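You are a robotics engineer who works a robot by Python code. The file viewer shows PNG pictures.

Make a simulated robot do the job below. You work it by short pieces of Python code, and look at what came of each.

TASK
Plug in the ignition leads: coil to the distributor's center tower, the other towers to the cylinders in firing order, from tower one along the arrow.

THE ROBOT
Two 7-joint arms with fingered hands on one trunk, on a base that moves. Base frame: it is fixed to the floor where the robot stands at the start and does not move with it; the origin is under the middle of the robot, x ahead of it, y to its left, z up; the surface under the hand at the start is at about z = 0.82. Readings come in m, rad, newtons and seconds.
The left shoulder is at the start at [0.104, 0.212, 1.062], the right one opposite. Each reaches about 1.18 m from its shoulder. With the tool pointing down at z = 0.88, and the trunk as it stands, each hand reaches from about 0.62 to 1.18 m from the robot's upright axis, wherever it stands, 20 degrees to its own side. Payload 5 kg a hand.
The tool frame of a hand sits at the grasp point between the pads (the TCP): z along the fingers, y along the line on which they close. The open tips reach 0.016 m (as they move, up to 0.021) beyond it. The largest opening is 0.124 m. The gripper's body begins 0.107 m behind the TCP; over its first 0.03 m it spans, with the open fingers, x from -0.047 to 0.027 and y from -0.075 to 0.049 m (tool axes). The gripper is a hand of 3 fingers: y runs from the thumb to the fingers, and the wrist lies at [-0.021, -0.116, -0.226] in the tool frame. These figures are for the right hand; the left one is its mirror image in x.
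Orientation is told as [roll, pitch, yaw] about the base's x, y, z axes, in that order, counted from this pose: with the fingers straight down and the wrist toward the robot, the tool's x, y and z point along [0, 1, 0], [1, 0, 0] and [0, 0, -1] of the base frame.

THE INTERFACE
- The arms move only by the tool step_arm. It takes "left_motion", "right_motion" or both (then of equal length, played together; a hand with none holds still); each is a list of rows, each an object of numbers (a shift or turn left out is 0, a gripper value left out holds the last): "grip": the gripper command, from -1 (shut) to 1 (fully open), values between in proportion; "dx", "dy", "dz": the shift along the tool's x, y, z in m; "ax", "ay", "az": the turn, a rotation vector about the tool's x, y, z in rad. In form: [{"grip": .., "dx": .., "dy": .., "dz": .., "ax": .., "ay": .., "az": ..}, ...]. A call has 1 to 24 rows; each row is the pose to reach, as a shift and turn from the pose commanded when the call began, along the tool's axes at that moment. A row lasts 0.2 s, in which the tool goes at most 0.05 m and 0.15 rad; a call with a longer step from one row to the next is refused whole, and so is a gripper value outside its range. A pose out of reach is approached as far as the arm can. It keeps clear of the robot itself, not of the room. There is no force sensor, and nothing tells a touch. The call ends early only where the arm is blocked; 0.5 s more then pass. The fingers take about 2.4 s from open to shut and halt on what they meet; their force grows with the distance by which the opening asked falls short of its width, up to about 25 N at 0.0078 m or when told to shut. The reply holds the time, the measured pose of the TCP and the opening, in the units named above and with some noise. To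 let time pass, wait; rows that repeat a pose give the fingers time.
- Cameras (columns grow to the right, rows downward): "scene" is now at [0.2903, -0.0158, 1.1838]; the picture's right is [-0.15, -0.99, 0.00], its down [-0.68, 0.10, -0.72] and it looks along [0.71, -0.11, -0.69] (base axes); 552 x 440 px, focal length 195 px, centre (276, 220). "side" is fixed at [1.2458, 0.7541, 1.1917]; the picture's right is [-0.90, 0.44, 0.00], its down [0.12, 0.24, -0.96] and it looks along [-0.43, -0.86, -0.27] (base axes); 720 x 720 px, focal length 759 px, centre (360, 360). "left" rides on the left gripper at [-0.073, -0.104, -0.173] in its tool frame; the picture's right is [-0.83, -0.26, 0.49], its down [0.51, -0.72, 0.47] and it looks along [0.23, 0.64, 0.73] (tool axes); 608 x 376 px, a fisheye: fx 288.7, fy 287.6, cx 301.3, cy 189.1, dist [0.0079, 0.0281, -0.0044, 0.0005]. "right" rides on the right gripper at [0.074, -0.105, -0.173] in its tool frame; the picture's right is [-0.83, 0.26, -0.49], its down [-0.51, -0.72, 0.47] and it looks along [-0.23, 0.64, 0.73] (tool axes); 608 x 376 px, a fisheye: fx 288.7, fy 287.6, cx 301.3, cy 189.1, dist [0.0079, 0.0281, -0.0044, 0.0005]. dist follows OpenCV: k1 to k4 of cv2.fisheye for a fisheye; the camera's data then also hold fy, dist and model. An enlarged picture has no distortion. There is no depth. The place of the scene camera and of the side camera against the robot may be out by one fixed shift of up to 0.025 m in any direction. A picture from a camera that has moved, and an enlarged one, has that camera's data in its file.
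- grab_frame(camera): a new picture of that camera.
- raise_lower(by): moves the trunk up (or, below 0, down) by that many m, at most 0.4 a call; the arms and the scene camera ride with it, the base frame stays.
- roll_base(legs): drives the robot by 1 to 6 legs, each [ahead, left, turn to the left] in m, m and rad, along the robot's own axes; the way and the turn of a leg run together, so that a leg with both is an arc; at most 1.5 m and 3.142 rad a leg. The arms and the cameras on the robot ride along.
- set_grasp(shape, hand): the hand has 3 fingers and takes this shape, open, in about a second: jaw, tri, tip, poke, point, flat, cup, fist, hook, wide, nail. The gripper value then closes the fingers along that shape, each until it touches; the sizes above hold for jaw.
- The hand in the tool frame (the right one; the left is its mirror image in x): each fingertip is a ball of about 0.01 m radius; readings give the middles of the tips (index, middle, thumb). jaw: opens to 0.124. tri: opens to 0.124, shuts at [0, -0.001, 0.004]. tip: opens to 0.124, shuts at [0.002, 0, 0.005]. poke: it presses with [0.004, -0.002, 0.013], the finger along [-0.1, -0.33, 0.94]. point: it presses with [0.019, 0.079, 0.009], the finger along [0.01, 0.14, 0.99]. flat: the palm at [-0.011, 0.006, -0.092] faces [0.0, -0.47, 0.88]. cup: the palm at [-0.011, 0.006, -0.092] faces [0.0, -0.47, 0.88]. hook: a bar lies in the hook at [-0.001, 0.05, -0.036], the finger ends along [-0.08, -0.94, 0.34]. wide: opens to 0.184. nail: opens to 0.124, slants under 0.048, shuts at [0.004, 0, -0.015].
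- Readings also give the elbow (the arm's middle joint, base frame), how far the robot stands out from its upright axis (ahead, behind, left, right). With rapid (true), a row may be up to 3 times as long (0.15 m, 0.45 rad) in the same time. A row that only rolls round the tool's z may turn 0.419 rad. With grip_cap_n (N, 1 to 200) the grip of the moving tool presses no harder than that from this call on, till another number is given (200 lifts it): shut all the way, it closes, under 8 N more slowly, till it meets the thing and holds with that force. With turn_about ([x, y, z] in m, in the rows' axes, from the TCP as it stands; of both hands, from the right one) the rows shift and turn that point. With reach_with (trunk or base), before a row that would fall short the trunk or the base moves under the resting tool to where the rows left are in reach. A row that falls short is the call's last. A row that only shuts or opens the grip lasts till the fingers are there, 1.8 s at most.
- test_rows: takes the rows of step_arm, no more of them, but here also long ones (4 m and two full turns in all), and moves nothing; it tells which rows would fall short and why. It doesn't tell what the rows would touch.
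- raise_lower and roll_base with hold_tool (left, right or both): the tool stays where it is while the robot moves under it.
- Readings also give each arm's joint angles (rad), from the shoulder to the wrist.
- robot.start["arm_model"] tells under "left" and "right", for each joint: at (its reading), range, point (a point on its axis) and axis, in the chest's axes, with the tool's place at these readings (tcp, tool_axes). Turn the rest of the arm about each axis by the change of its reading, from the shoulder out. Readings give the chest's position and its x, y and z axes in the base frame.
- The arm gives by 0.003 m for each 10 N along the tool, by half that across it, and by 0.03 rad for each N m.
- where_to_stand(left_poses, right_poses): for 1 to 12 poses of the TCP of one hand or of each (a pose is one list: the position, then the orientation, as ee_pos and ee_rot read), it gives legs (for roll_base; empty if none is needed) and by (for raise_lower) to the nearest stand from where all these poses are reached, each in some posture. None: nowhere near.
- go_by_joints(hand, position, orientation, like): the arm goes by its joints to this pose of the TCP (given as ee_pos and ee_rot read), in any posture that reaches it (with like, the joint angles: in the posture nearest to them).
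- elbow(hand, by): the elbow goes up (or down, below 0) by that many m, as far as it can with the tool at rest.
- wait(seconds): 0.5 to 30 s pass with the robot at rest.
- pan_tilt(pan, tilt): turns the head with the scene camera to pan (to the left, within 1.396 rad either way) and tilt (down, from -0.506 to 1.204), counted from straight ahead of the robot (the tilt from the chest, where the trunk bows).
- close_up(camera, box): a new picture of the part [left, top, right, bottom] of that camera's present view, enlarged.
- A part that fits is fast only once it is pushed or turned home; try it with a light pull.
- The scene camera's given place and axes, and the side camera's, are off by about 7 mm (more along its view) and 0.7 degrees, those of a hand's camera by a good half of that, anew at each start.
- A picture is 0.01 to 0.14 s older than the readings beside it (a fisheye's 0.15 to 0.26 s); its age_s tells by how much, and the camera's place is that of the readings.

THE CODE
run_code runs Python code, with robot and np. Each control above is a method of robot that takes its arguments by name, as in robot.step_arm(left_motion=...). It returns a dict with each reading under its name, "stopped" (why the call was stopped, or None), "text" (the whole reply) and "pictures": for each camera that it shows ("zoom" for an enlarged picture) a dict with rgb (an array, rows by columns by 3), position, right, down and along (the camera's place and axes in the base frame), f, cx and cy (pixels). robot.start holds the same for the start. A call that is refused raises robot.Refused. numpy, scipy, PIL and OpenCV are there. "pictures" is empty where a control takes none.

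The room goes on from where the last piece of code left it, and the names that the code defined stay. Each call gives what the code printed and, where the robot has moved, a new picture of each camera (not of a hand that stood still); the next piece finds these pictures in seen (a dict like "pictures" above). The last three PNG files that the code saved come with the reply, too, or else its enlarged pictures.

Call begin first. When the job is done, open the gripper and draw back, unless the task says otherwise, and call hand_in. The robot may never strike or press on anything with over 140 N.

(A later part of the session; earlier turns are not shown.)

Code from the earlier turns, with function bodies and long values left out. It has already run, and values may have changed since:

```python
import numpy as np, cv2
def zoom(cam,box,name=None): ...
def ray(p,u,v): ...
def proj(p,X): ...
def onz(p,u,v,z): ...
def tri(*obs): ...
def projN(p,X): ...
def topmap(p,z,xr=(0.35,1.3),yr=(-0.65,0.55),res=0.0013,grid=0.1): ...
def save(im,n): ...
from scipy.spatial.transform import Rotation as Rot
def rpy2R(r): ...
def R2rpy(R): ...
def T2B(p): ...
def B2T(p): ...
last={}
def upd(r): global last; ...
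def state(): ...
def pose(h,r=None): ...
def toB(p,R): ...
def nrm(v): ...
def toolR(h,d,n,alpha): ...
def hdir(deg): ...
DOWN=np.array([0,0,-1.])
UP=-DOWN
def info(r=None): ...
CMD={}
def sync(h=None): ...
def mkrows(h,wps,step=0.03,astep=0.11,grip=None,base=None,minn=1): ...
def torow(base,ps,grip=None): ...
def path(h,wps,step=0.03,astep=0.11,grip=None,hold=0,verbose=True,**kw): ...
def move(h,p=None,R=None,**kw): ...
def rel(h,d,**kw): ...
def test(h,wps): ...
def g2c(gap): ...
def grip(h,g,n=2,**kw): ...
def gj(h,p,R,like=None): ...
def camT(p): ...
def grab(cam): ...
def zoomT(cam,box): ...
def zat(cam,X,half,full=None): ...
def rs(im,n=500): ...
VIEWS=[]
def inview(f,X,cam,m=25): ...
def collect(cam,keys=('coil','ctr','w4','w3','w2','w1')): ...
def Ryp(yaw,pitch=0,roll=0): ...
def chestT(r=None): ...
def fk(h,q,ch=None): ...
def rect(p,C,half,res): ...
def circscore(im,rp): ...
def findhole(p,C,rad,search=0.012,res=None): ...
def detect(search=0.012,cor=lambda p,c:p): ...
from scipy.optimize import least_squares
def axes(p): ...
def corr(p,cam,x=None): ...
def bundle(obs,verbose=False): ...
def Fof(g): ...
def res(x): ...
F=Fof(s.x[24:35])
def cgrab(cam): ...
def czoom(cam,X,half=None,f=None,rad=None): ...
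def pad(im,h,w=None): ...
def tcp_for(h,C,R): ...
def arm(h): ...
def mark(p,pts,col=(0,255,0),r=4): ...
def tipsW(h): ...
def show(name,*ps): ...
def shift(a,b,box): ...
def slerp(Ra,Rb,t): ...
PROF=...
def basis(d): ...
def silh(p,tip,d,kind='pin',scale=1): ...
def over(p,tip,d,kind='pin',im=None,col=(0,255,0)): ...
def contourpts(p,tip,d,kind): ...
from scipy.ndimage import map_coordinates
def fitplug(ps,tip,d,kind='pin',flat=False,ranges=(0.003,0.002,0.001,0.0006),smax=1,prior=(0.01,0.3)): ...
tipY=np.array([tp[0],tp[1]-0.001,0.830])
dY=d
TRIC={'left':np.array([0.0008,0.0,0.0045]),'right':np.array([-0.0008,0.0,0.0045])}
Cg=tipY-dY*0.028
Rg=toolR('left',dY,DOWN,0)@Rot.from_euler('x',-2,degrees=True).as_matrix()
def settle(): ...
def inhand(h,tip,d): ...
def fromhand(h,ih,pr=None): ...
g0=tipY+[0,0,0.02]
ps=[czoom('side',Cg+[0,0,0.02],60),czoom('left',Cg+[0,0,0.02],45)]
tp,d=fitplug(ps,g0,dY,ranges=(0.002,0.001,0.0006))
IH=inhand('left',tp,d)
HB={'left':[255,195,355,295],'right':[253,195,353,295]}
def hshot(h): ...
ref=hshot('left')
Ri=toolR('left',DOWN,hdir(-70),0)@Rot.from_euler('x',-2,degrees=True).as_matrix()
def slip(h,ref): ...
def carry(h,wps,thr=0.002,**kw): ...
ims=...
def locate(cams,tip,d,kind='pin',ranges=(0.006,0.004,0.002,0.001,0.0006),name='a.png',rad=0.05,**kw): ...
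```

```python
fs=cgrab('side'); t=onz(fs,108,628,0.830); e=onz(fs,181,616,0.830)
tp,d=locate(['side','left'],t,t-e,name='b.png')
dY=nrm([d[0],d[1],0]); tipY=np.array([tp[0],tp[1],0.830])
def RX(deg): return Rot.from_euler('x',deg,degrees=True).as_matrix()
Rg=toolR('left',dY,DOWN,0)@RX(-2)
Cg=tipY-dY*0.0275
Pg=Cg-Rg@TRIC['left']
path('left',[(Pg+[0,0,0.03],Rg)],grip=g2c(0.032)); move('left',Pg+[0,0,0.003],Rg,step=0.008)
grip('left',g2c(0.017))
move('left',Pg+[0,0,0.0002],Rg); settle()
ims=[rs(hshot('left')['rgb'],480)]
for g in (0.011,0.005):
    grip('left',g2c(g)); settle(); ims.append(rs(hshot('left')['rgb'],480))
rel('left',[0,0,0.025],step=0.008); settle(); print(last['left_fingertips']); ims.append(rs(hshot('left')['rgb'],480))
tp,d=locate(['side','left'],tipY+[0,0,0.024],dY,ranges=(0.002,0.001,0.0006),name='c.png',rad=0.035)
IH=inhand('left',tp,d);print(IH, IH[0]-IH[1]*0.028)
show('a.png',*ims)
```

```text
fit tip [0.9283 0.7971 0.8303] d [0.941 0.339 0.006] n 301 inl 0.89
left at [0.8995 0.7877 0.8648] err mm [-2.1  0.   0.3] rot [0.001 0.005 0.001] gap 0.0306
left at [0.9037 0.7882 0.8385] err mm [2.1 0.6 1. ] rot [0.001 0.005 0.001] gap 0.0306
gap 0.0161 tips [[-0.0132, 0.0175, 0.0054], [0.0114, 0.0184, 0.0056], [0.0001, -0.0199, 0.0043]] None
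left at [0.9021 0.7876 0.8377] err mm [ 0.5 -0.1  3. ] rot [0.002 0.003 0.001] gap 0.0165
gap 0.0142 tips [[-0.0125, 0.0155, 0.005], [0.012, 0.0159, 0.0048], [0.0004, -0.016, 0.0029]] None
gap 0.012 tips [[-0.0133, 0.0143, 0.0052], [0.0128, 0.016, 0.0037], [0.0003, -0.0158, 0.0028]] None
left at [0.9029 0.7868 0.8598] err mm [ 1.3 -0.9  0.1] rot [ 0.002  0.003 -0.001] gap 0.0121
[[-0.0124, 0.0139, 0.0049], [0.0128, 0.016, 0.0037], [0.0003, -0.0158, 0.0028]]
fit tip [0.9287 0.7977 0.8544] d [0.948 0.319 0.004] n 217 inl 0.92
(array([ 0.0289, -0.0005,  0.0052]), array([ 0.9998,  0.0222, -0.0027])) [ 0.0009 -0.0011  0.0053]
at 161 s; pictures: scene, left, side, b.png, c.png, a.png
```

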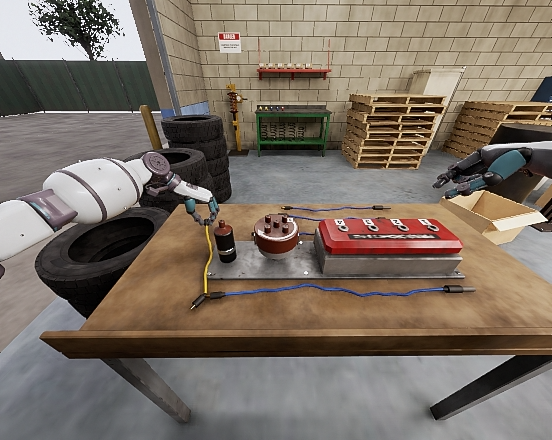

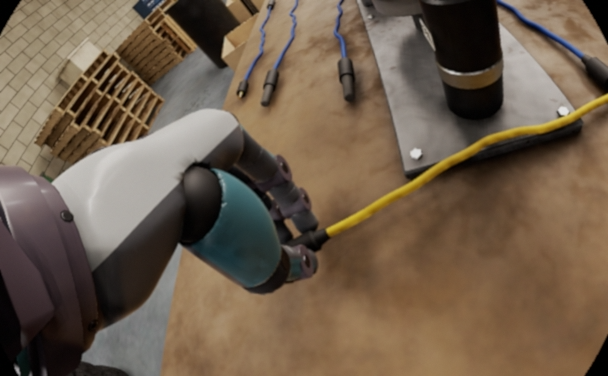

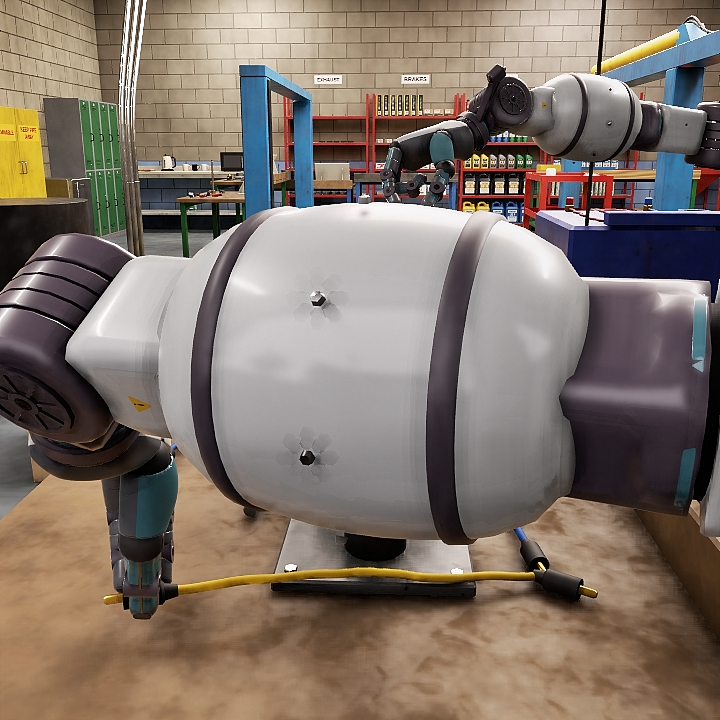

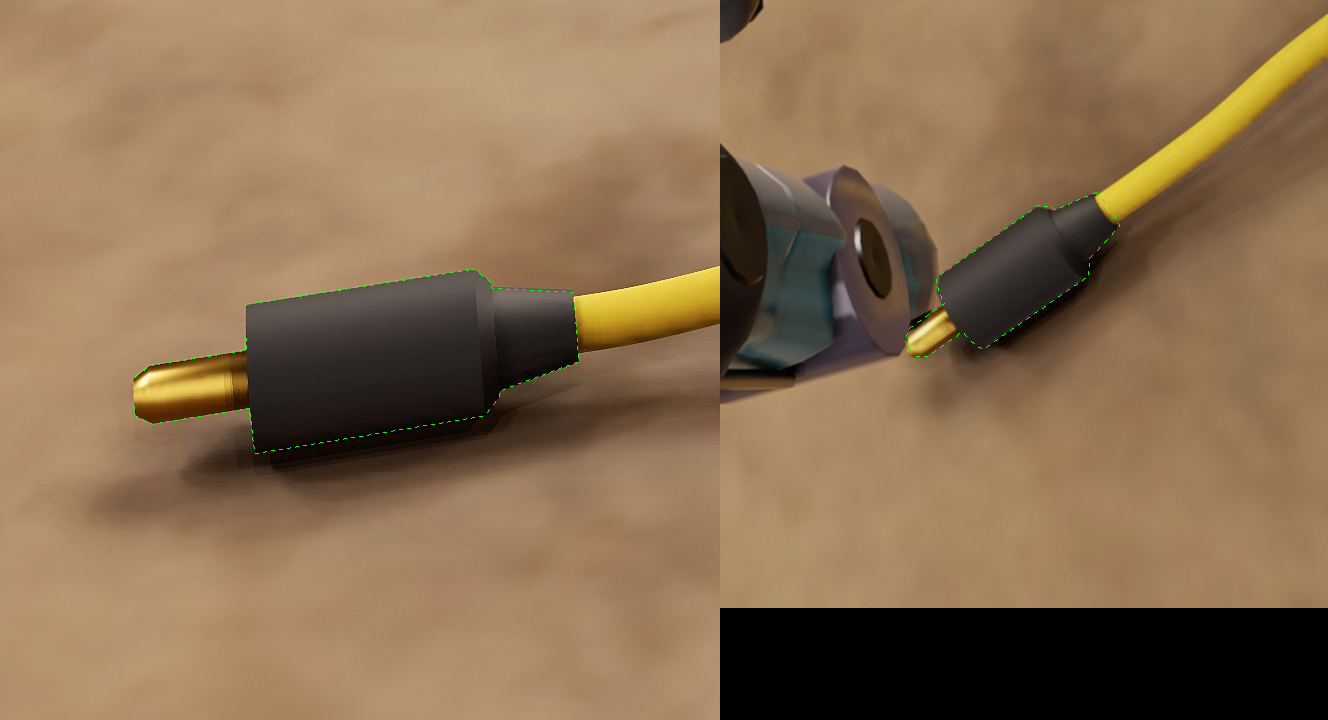

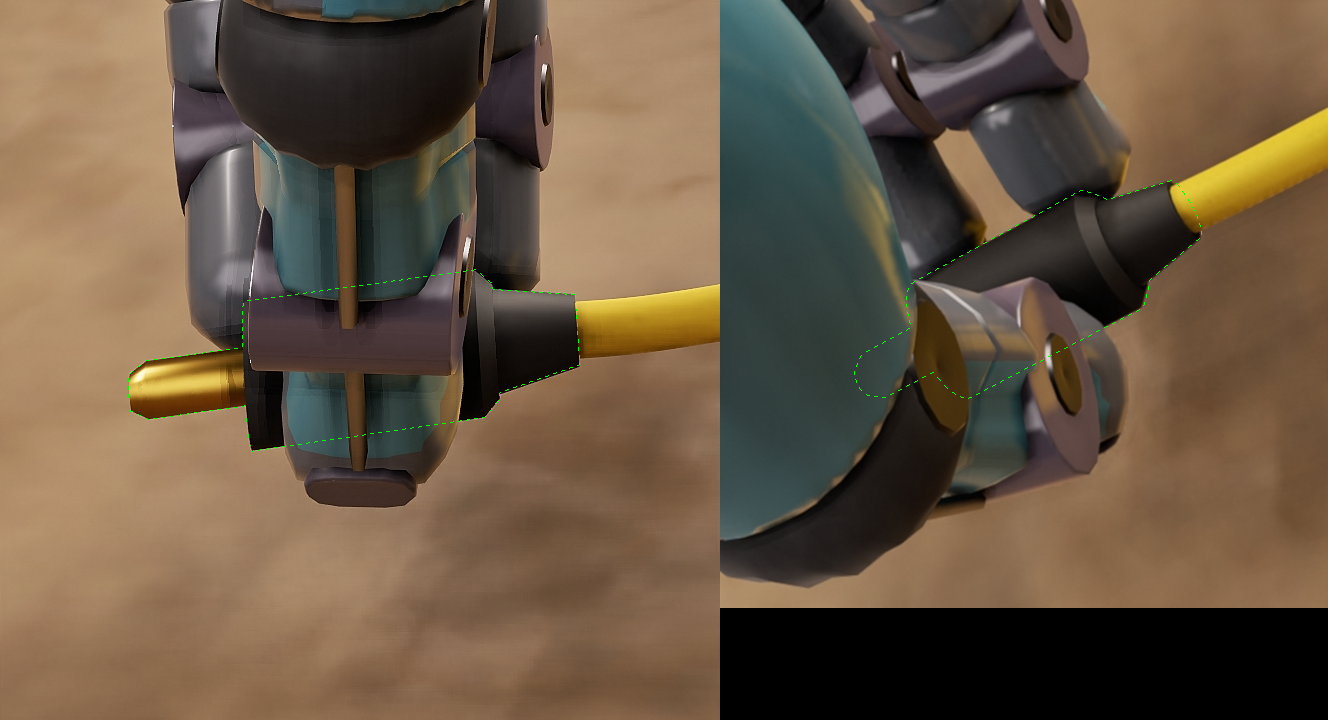

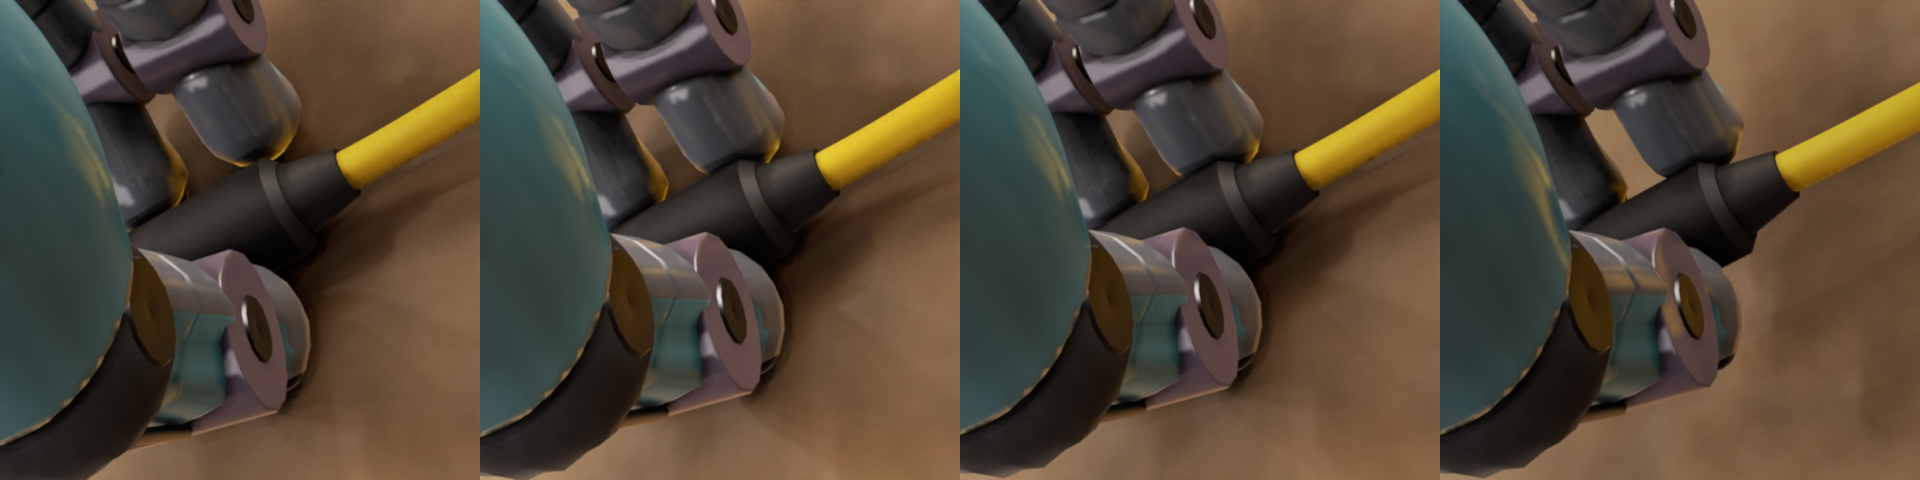

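```python
# hand camera zoom expressed in the tool frame (fixed mount)
MOUNT={}
for h in('left','right'):
    ps_=[];Rs=[]
    for v in VIEWS:
        if v['cam']==h:
            p,R=pose(h,v['state']); f=dict(v['full']); f['Rc']=axes(f); q=corr(f,h)
            ps_.append(R.T@(q['position']-p)); Rs.append(R.T@axes(q))
    MOUNT[h]=(np.mean(ps_,0),Rot.from_matrix(Rs).mean().as_matrix())
def toolcam(h,box=None):
    f=grab(h); z=zoomT(h,box or HB[h]); Rz=MOUNT[h][1]@axes(f).T@axes(z)
    z.update(position=MOUNT[h][0],right=Rz[:,0],down=Rz[:,1],along=Rz[:,2]); return z
import io,contextlib
def quiet(fn,*a,**k):
    with contextlib.redirect_stdout(io.StringIO()): return fn(*a,**k)
def track(h,ih,kind='pin'):
    z=toolcam(h); L=PROF[kind][-1][0]
    tp,d=quiet(fitplug,[z],ih[0],ih[1],kind,ranges=(0.002,0.001,0.0006),prior=(0.001,0.05))
    tail=tp-d*L; mm=np.linalg.norm(tail-z['position'])/z['f']*1000
    return (tp,d),proj(z,tail)*mm,over(z,tp,d,kind)
def carry(h,wps,kind='pin',thr=1.5,name='a.png',step=0.02,astep=0.08,**kw):
    global TR
    ih,u0,im=track(h,TR[h],kind); TR[h]=ih; ims=[rs(im,300)]; g0=last[h+'_finger_gap']; good=True
    for p,R in wps:
        ok=move(h,p,R,step=step,astep=astep,verbose=False,**kw); settle()
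        P=fk(h,last[h+'_joint angles'])[2]
        ih,u,im=track(h,TR[h],kind); TR[h]=ih; ims.append(rs(im,300))
        print(np.round(p,3),'gap',last[h+'_finger_gap'],'tail moved',(u-u0).round(1),'d',ih[1].round(2),'elb',P[3].round(2),'wr',P[5].round(2))
        if not ok or np.linalg.norm(u-u0)>thr or abs(last[h+'_finger_gap']-g0)>0.003: print('STOP'); good=False; break
    while len(ims)>6 and len(ims)%6: ims.append(ims[0]*0)
    save(np.vstack([np.hstack(ims[i:i+6]) for i in range(0,len(ims),6)]),name)
    return good
TR={'left':IH}
def RW(axis,deg): return Rot.from_rotvec(nrm(axis)*np.radians(deg)).as_matrix()
P0=CMD['left'][0]+[0,0,0.01]
nY=np.cross(UP,dY)
carry('left',[(P0,RW(UP,-20)@Rg),(P0,RW(UP,-40)@Rg),(P0,Rg),(P0,RW(dY,-15)@Rg),(P0,RW(dY,-30)@Rg),(P0,Rg),(P0+[0,0,0.005],RW(nY,15)@Rg),(P0+[0,0,0.01],RW(nY,30)@Rg)])
```

```text
[0.902 0.788 0.87 ] gap 0.0122 tail moved [-1.3 -0.1] d [0.99 0.1  0.12] elb [0.48 0.96 1.1 ] wr [0.92 0.91 1.09]
[0.902 0.788 0.87 ] gap 0.0122 tail moved [-1.3 -0.1] d [0.99 0.1  0.13] elb [0.52 0.89 1.11] wr [0.96 0.9  1.09]
[0.902 0.788 0.87 ] gap 0.0122 tail moved [-1.2  0.1] d [0.99 0.11 0.13] elb [0.45 1.01 1.1 ] wr [0.88 0.91 1.09]
[0.902 0.788 0.87 ] gap 0.0122 tail moved [-1.2  0.1] d [0.99 0.1  0.13] elb [0.42 1.03 1.06] wr [0.86 0.96 1.05]
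[0.902 0.788 0.87 ] gap 0.0122 tail moved [-1.2  0.2] d [0.99 0.1  0.13] elb [0.41 1.03 1.02] wr [0.85 1.   1.  ]
[0.902 0.788 0.87 ] gap 0.012 tail moved [-1.   0.8] d [0.99 0.11 0.11] elb [0.45 1.01 1.1 ] wr [0.88 0.91 1.09]
[0.902 0.788 0.875] gap 0.012 tail moved [-0.8  0.8] d [0.99 0.11 0.11] elb [0.49 0.95 1.1 ] wr [0.93 0.93 1.09]
code30:58: RuntimeWarning: Mean of empty slice.
  r=np.abs(s_.fun[:-6]); print('fit tip',tip,'d',d.round(3),'n',len(r),'inl',(r<0.25).mean().round(2))
numpy/_core/_methods.py:144: RuntimeWarning: invalid value encountered in scalar divide
  ret = ret.dtype.type(ret / rcount)
[0.902 0.788 0.88 ] gap 0.012 tail moved [-0.8  0.8] d [0.99 0.11 0.11] elb [0.54 0.84 1.12] wr [0.97 0.94 1.07]
at 178 s; pictures: scene, left, side, a.png
```

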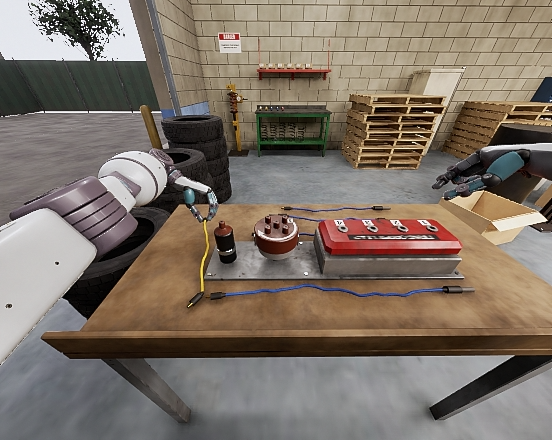

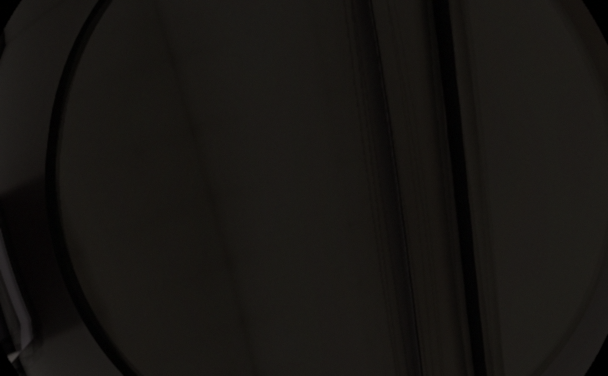

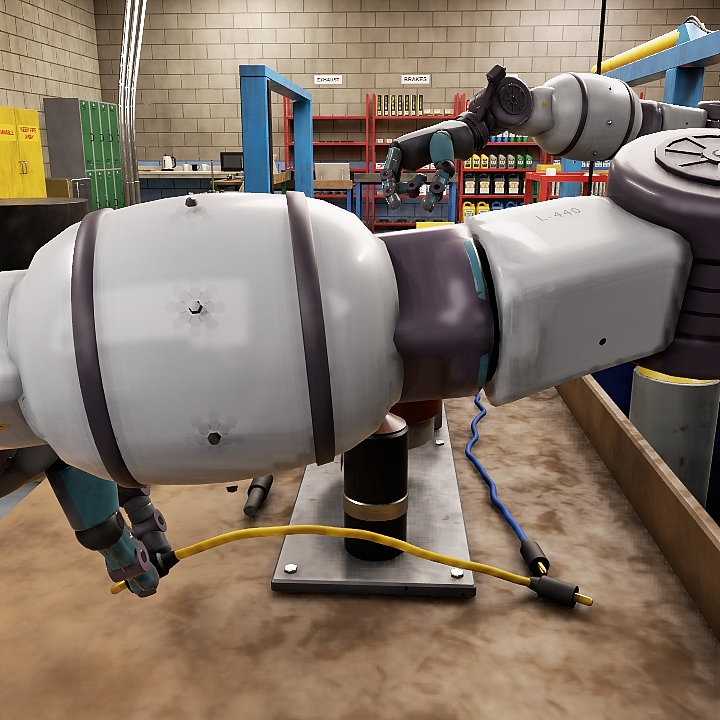

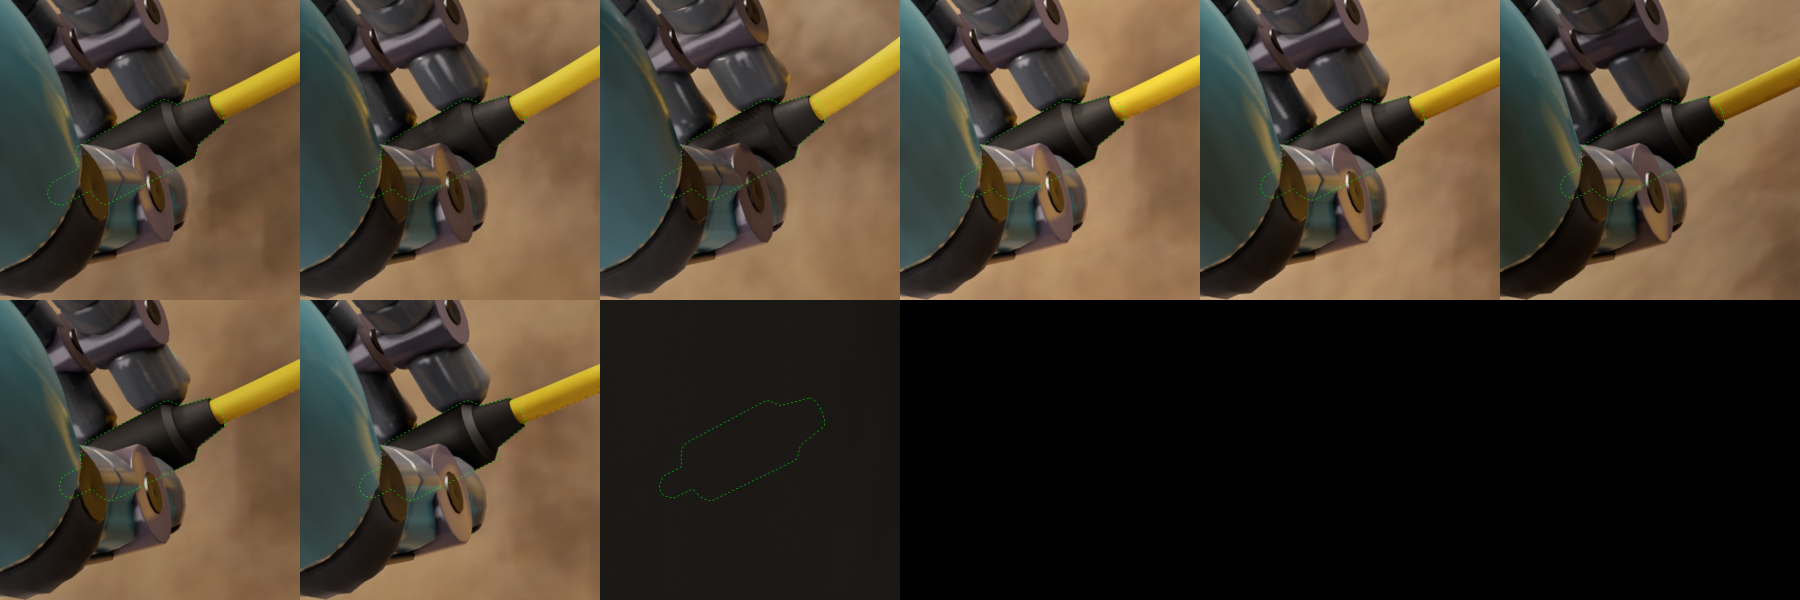

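```python
def track(h,ih,kind='pin'):
    z=toolcam(h); L=PROF[kind][-1][0]
    tp,d=quiet(fitplug,[z],ih[0],ih[1],kind,ranges=(0.002,0.001,0.0006),prior=(0.0005,0.0005),smin=0.034 if kind=='pin' else L-0.022)
    tail=tp-d*L; mm=np.linalg.norm(tail-z['position'])/z['f']*1000
    return (tp,d),proj(z,tail)*mm,over(z,tp,d,kind)
def fitplug(ps,tip,d,kind='pin',ranges=(0.003,0.002,0.001,0.0006),smax=1,smin=-1,prior=(0.01,0.3),lim=None):
    tip=np.array(tip,float);d=nrm(d); tip0,d0=tip.copy(),d.copy()
    ims=[cv2.GaussianBlur(np.sqrt(p['rgb'].astype(np.float32)+4),(0,0),0.9) for p in ps]
    for rg in ranges:
        M=[]
        for pi,(p,im) in enumerate(zip(ps,ims)):
            mm=((tip-p['position'])@p['along'])/p['f']; K=max(3,rg/mm); t=np.arange(-K,K+0.01,0.5)
            lo,hi=(smin,smax) if lim is None or lim[pi] is None else lim[pi]
            for s,r,n,g in contourpts(p,tip,d,kind):
                if s>hi or s<lo: continue
                uv=proj(p,tip-d*s+n*r)-0.5; xy=uv+t[:,None]*g
                v=np.stack([map_coordinates(im[...,c],[xy[:,1],xy[:,0]],order=1,mode='nearest') for c in range(3)],1)
                e=np.linalg.norm(np.gradient(v,axis=0),axis=1); k=(e*np.exp(-(t/K)**2*0.7)).argmax()
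                if 0<k<len(t)-1 and e[k]>0.12: M.append((p,s,r,n,g,xy[k],mm,min(1,e[k]/0.5)))
        a,b=basis(d)
        def res(x):
            dd=nrm(d+x[3]*a+x[4]*b); tp=tip+x[:3]
            r_=[w*((proj(p,tp-dd*s+n*r)-0.5-q)@g)*mm*1000 for p,s,r,n,g,q,mm,w in M]
            return np.array(r_+list((tp-tip0)/prior[0]*0.3)+list((dd-d0)/prior[1]*0.3))
        fs_=max(0.15,rg*150); n_=len(M)
        def loss(z):
            rho=np.empty((3,len(z))); rho[0]=np.log1p(z);rho[1]=1/(1+z);rho[2]=-1/(1+z)**2
            rho[0,n_:]=z[n_:];rho[1,n_:]=1;rho[2,n_:]=0; return rho
        s_=least_squares(res,np.zeros(5),loss=loss,f_scale=fs_,x_scale=[.001]*3+[.03]*2)
        tip=tip+s_.x[:3]; d=nrm(d+s_.x[3]*a+s_.x[4]*b)
    r=np.abs(s_.fun[:-6]); print('fit tip',tip,'d',d.round(3),'n',len(r),'inl',(r<0.25).mean().round(2) if len(r) else 0)
    return tip,d
move('left',P0,Rg); settle(); TR['left']=IH
Ri=toolR('left',DOWN,hdir(-70),0)@RX(-2)
carry('left',[([0.90,0.785,0.89],slerp(Rg,Ri,0.15)),([0.885,0.78,0.92],slerp(Rg,Ri,0.3)),([0.875,0.778,0.935],slerp(Rg,Ri,0.4)),([0.865,0.775,0.95],slerp(Rg,Ri,0.5)),([0.855,0.77,0.965],slerp(Rg,Ri,0.6)),([0.84,0.765,0.98],slerp(Rg,Ri,0.7))])
```

```text
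!! None err [-0.0007  0.001  -0.0007] [ 0.0321 -0.0745  0.0021] | time: 179.2
left_ee_pos: [1.1725, 0.2426, 0.869]
left_ee_rot: [0.081, -0.03, -1.74]
left_finger_gap: 0.012
left_shape: tri
left_fingertips: [[-0.0115, 0.0139, 0.0039], [0.0128, 0.016, 0.0037], [0.0015, -0.0163, 0.0034]]
left_joint angles: [1.789, 0.749, -1.148, 1.152, 1.775, -1.175, -0.998]
left_elb
[0.9   0.785 0.89 ] gap 0.012 tail moved [ 0.6 -0.1] d [ 1.    0.02 -0.  ] elb [0.44 1.01 1.06] wr [0.88 0.95 1.08]
[0.885 0.78  0.92 ] gap 0.012 tail moved [0.8 1.1] d [ 1.    0.02 -0.  ] elb [0.41 1.04 1.04] wr [0.85 0.98 1.07]
[0.875 0.778 0.935] gap 0.0046 tail moved [0.8 1. ] d [ 1.    0.02 -0.  ] elb [0.38 1.06 1.03] wr [0.82 0.99 1.06]
STOP
at 187 s; pictures: scene, left, side, a.png
```

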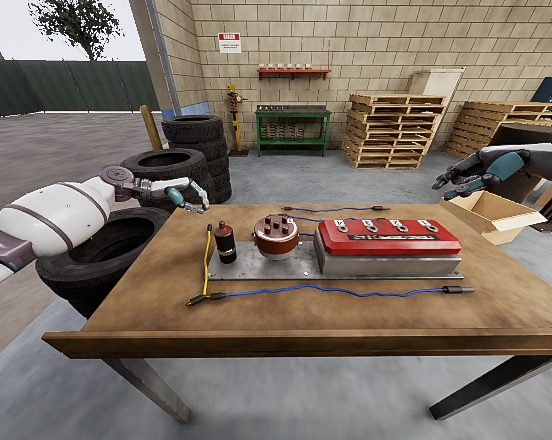

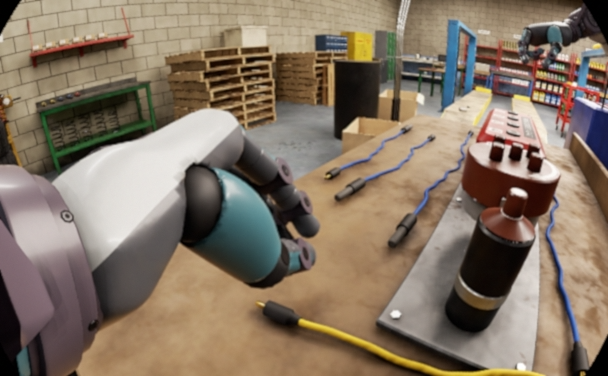

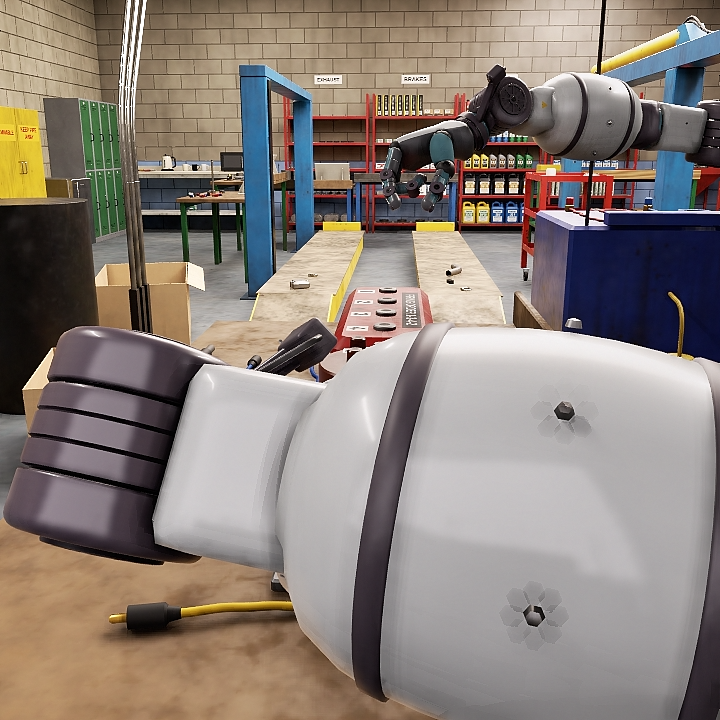

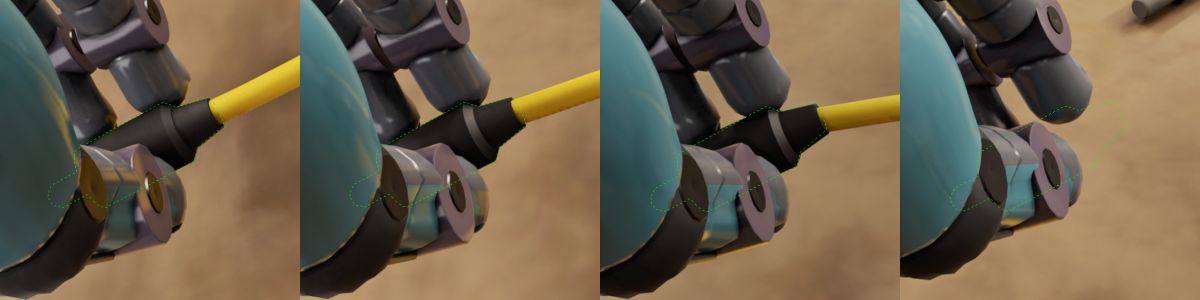

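```python
move('left',[0.88,0.80,0.96],Rg,grip=g2c(0.034)); settle()
fs=cgrab('side'); t=onz(fs,109,620,0.830); e=onz(fs,181,613,0.830)
tp,d=locate(['side','left'],t,t-e,name='b.png')
show('a.png',czoom('side',[0.59,0.735,0.83],70),czoom('left',[0.59,0.735,0.83],45),czoom('scene',[0.59,0.735,0.83],46))
```

```text
left at [0.8825 0.7997 0.9591] err mm [ 2.5 -0.3 -0.9] rot [ 0.001 -0.005 -0.   ] gap 0.0323
fit tip [0.9303 0.7874 0.8313] d [ 0.979  0.205 -0.006] n 277 inl 0.97
at 190 s; pictures: scene, left, side, b.png, a.png
```

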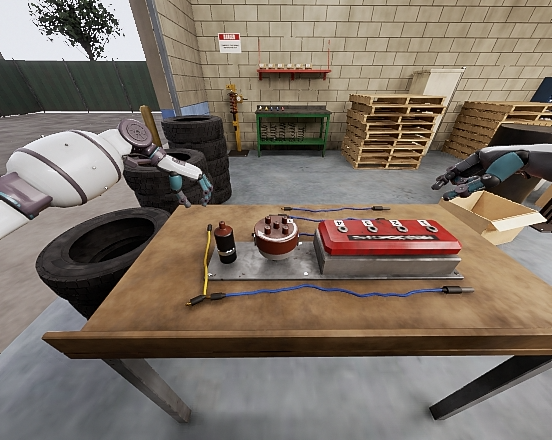

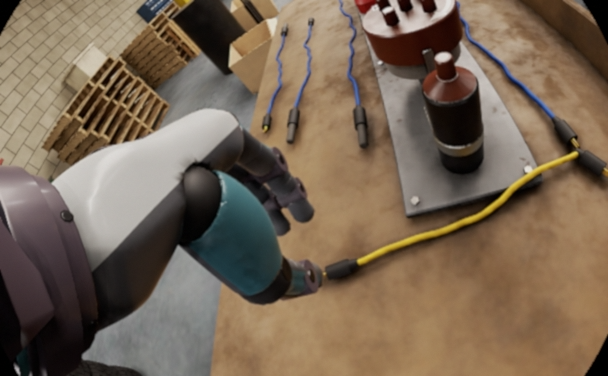

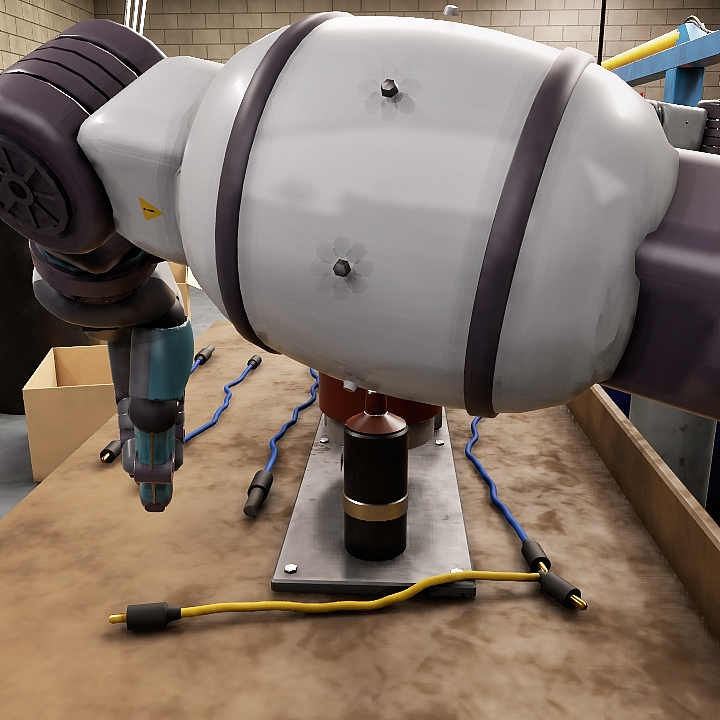

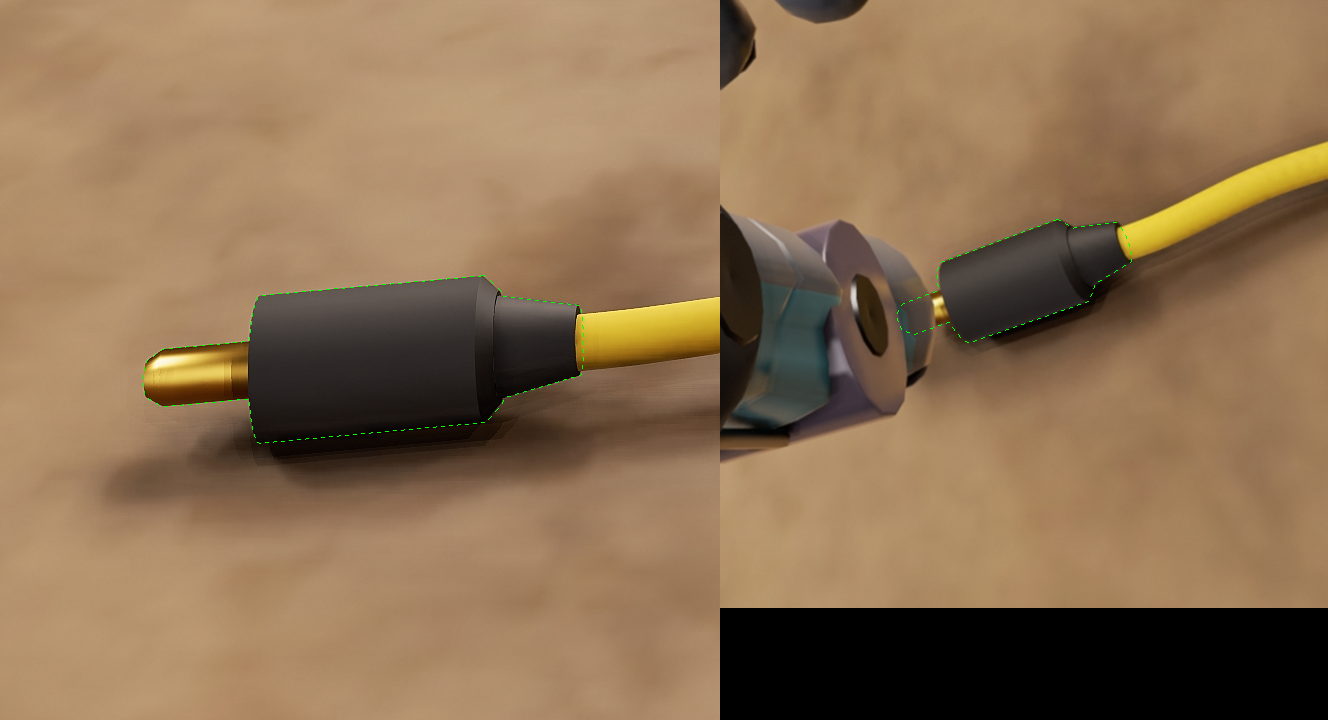

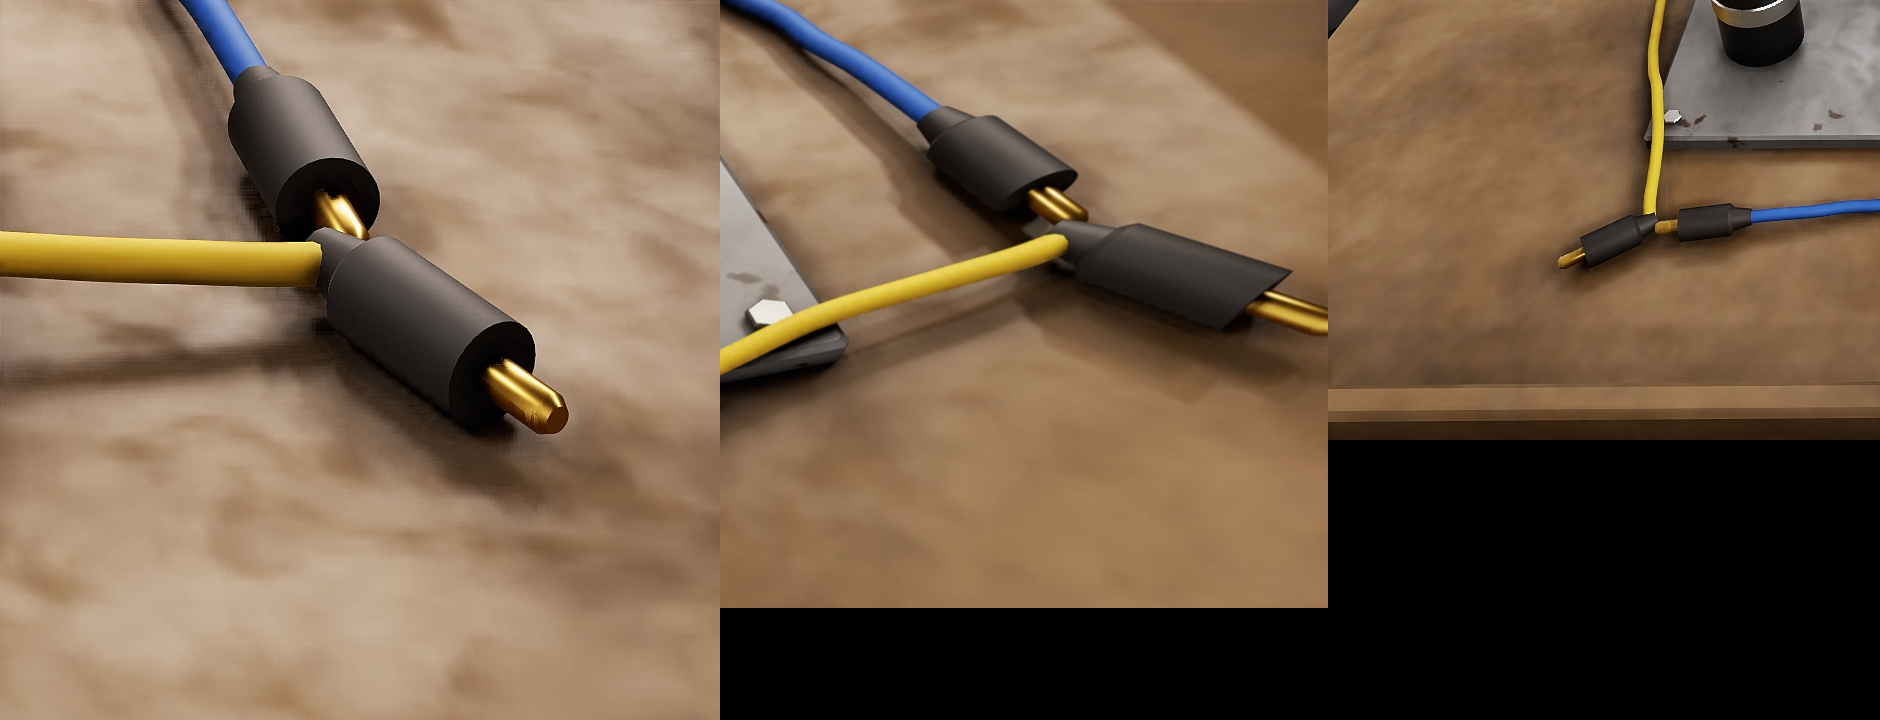

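```python
upd(robot.set_grasp(shape='jaw',hand='left')); grip('left',g2c(0.036)); sync('left')
dY=nrm([d[0],d[1],0]); tipY=np.array([tp[0],tp[1],0.830])
Rg=toolR('left',dY,DOWN,0)@RX(-2)
Cg=tipY-dY*0.028
Pg=Cg-Rg@np.array([0.003,0,0.0045])
path('left',[(Pg+[0,0,0.03],Rg)]); move('left',Pg+[0,0,0.003],Rg,step=0.008)
grip('left',g2c(0.021))
move('left',Pg+[0,0,0.001],Rg); settle()
ims=[rs(hshot('left')['rgb'],480)]
grip('left',-1); settle(); ims.append(rs(hshot('left')['rgb'],480))
rel('left',[0,0,0.02],step=0.008); settle(); print(last['left_fingertips']); ims.append(rs(hshot('left')['rgb'],480))
tp,d=locate(['side','left'],tipY+[0,0,0.019],dY,ranges=(0.002,0.001,0.0006),name='c.png',rad=0.035)
IH=inhand('left',tp,d);print(IH, IH[0]-IH[1]*0.028)
show('a.png',*ims)
ims=[]
for i in range(5):
    rel('left',[-0.002*i,0,0.02],step=0.01,verbose=False); settle()
    t0,d0=fromhand('left',IH); ps=[czoom('side',t0-d0*0.027,60),czoom('left',t0-d0*0.027,rad=0.035)]
    tp,d=quiet(fitplug,ps,t0,d0,ranges=(0.002,0.001,0.0006)); ih=inhand('left',tp,d); print(CMD['left'][0],last['left_finger_gap'],ih[1],ih[0]-ih[1]*0.028); ims.append(rs(over(ps[0],tp,d),390))
    if abs(ih[1][2]-IH[1][2])>0.06: break
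show('b.png',*ims)
```

```text
gap 0.0357 tips [[-0.0096, 0.0274, 0.0053], [0.0168, 0.0266, 0.0053], [-0.0003, -0.0281, 0.0024]] None
left at [0.8978 0.7813 0.866 ] err mm [-2.1  0.1  1.5] rot [-0.006  0.002  0.001] gap 0.0355
left at [0.8996 0.7816 0.8386] err mm [-0.3  0.4  1.1] rot [-0.007  0.004  0.002] gap 0.0355
gap 0.0205 tips [[-0.0085, 0.0206, 0.0053], [0.0147, 0.0199, 0.0051], [0.0002, -0.0226, 0.0035]] None
left at [0.8994 0.7817 0.8383] err mm [-0.5  0.5  2.8] rot [-0.005  0.002  0.002] gap 0.0205
gap 0.0117 tips [[-0.0083, 0.0139, 0.0049], [0.0153, 0.0151, 0.0046], [0.0, -0.0163, 0.0029]] None
left at [0.8983 0.7811 0.8562] err mm [-1.7 -0.1  0.7] rot [-0.004  0.002  0.003] gap 0.0114
[[-0.0083, 0.0139, 0.0049], [0.0153, 0.0151, 0.0046], [0.0, -0.0163, 0.0029]]
fit tip [0.9306 0.7889 0.8499] d [ 0.985  0.172 -0.014] n 184 inl 0.85
(array([ 0.0316, -0.0015,  0.0055]), array([0.9993, 0.0328, 0.0154])) [ 0.0036 -0.0024  0.0051]
[0.8999 0.7812 0.8755] 0.0114 [0.9998 0.0172 0.0024] [ 0.0039 -0.0013  0.0059]
[0.8979 0.7812 0.8955] 0.0114 [0.9998 0.0184 0.0059] [ 0.0035 -0.0029  0.0046]
[0.8939 0.7812 0.9155] 0.0114 [ 1.      0.0034 -0.0051] [ 0.0044 -0.0001  0.0063]
[0.8879 0.7812 0.9355] 0.0107 [ 0.9998 -0.0146 -0.0114] [ 0.0041 -0.0018  0.0057]
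[0.8799 0.7812 0.9555] 0.0106 [ 1.     -0.0039 -0.0062] [ 0.0044 -0.0021  0.0051]
at 209 s; pictures: scene, left, side, c.png, a.png, b.png
```

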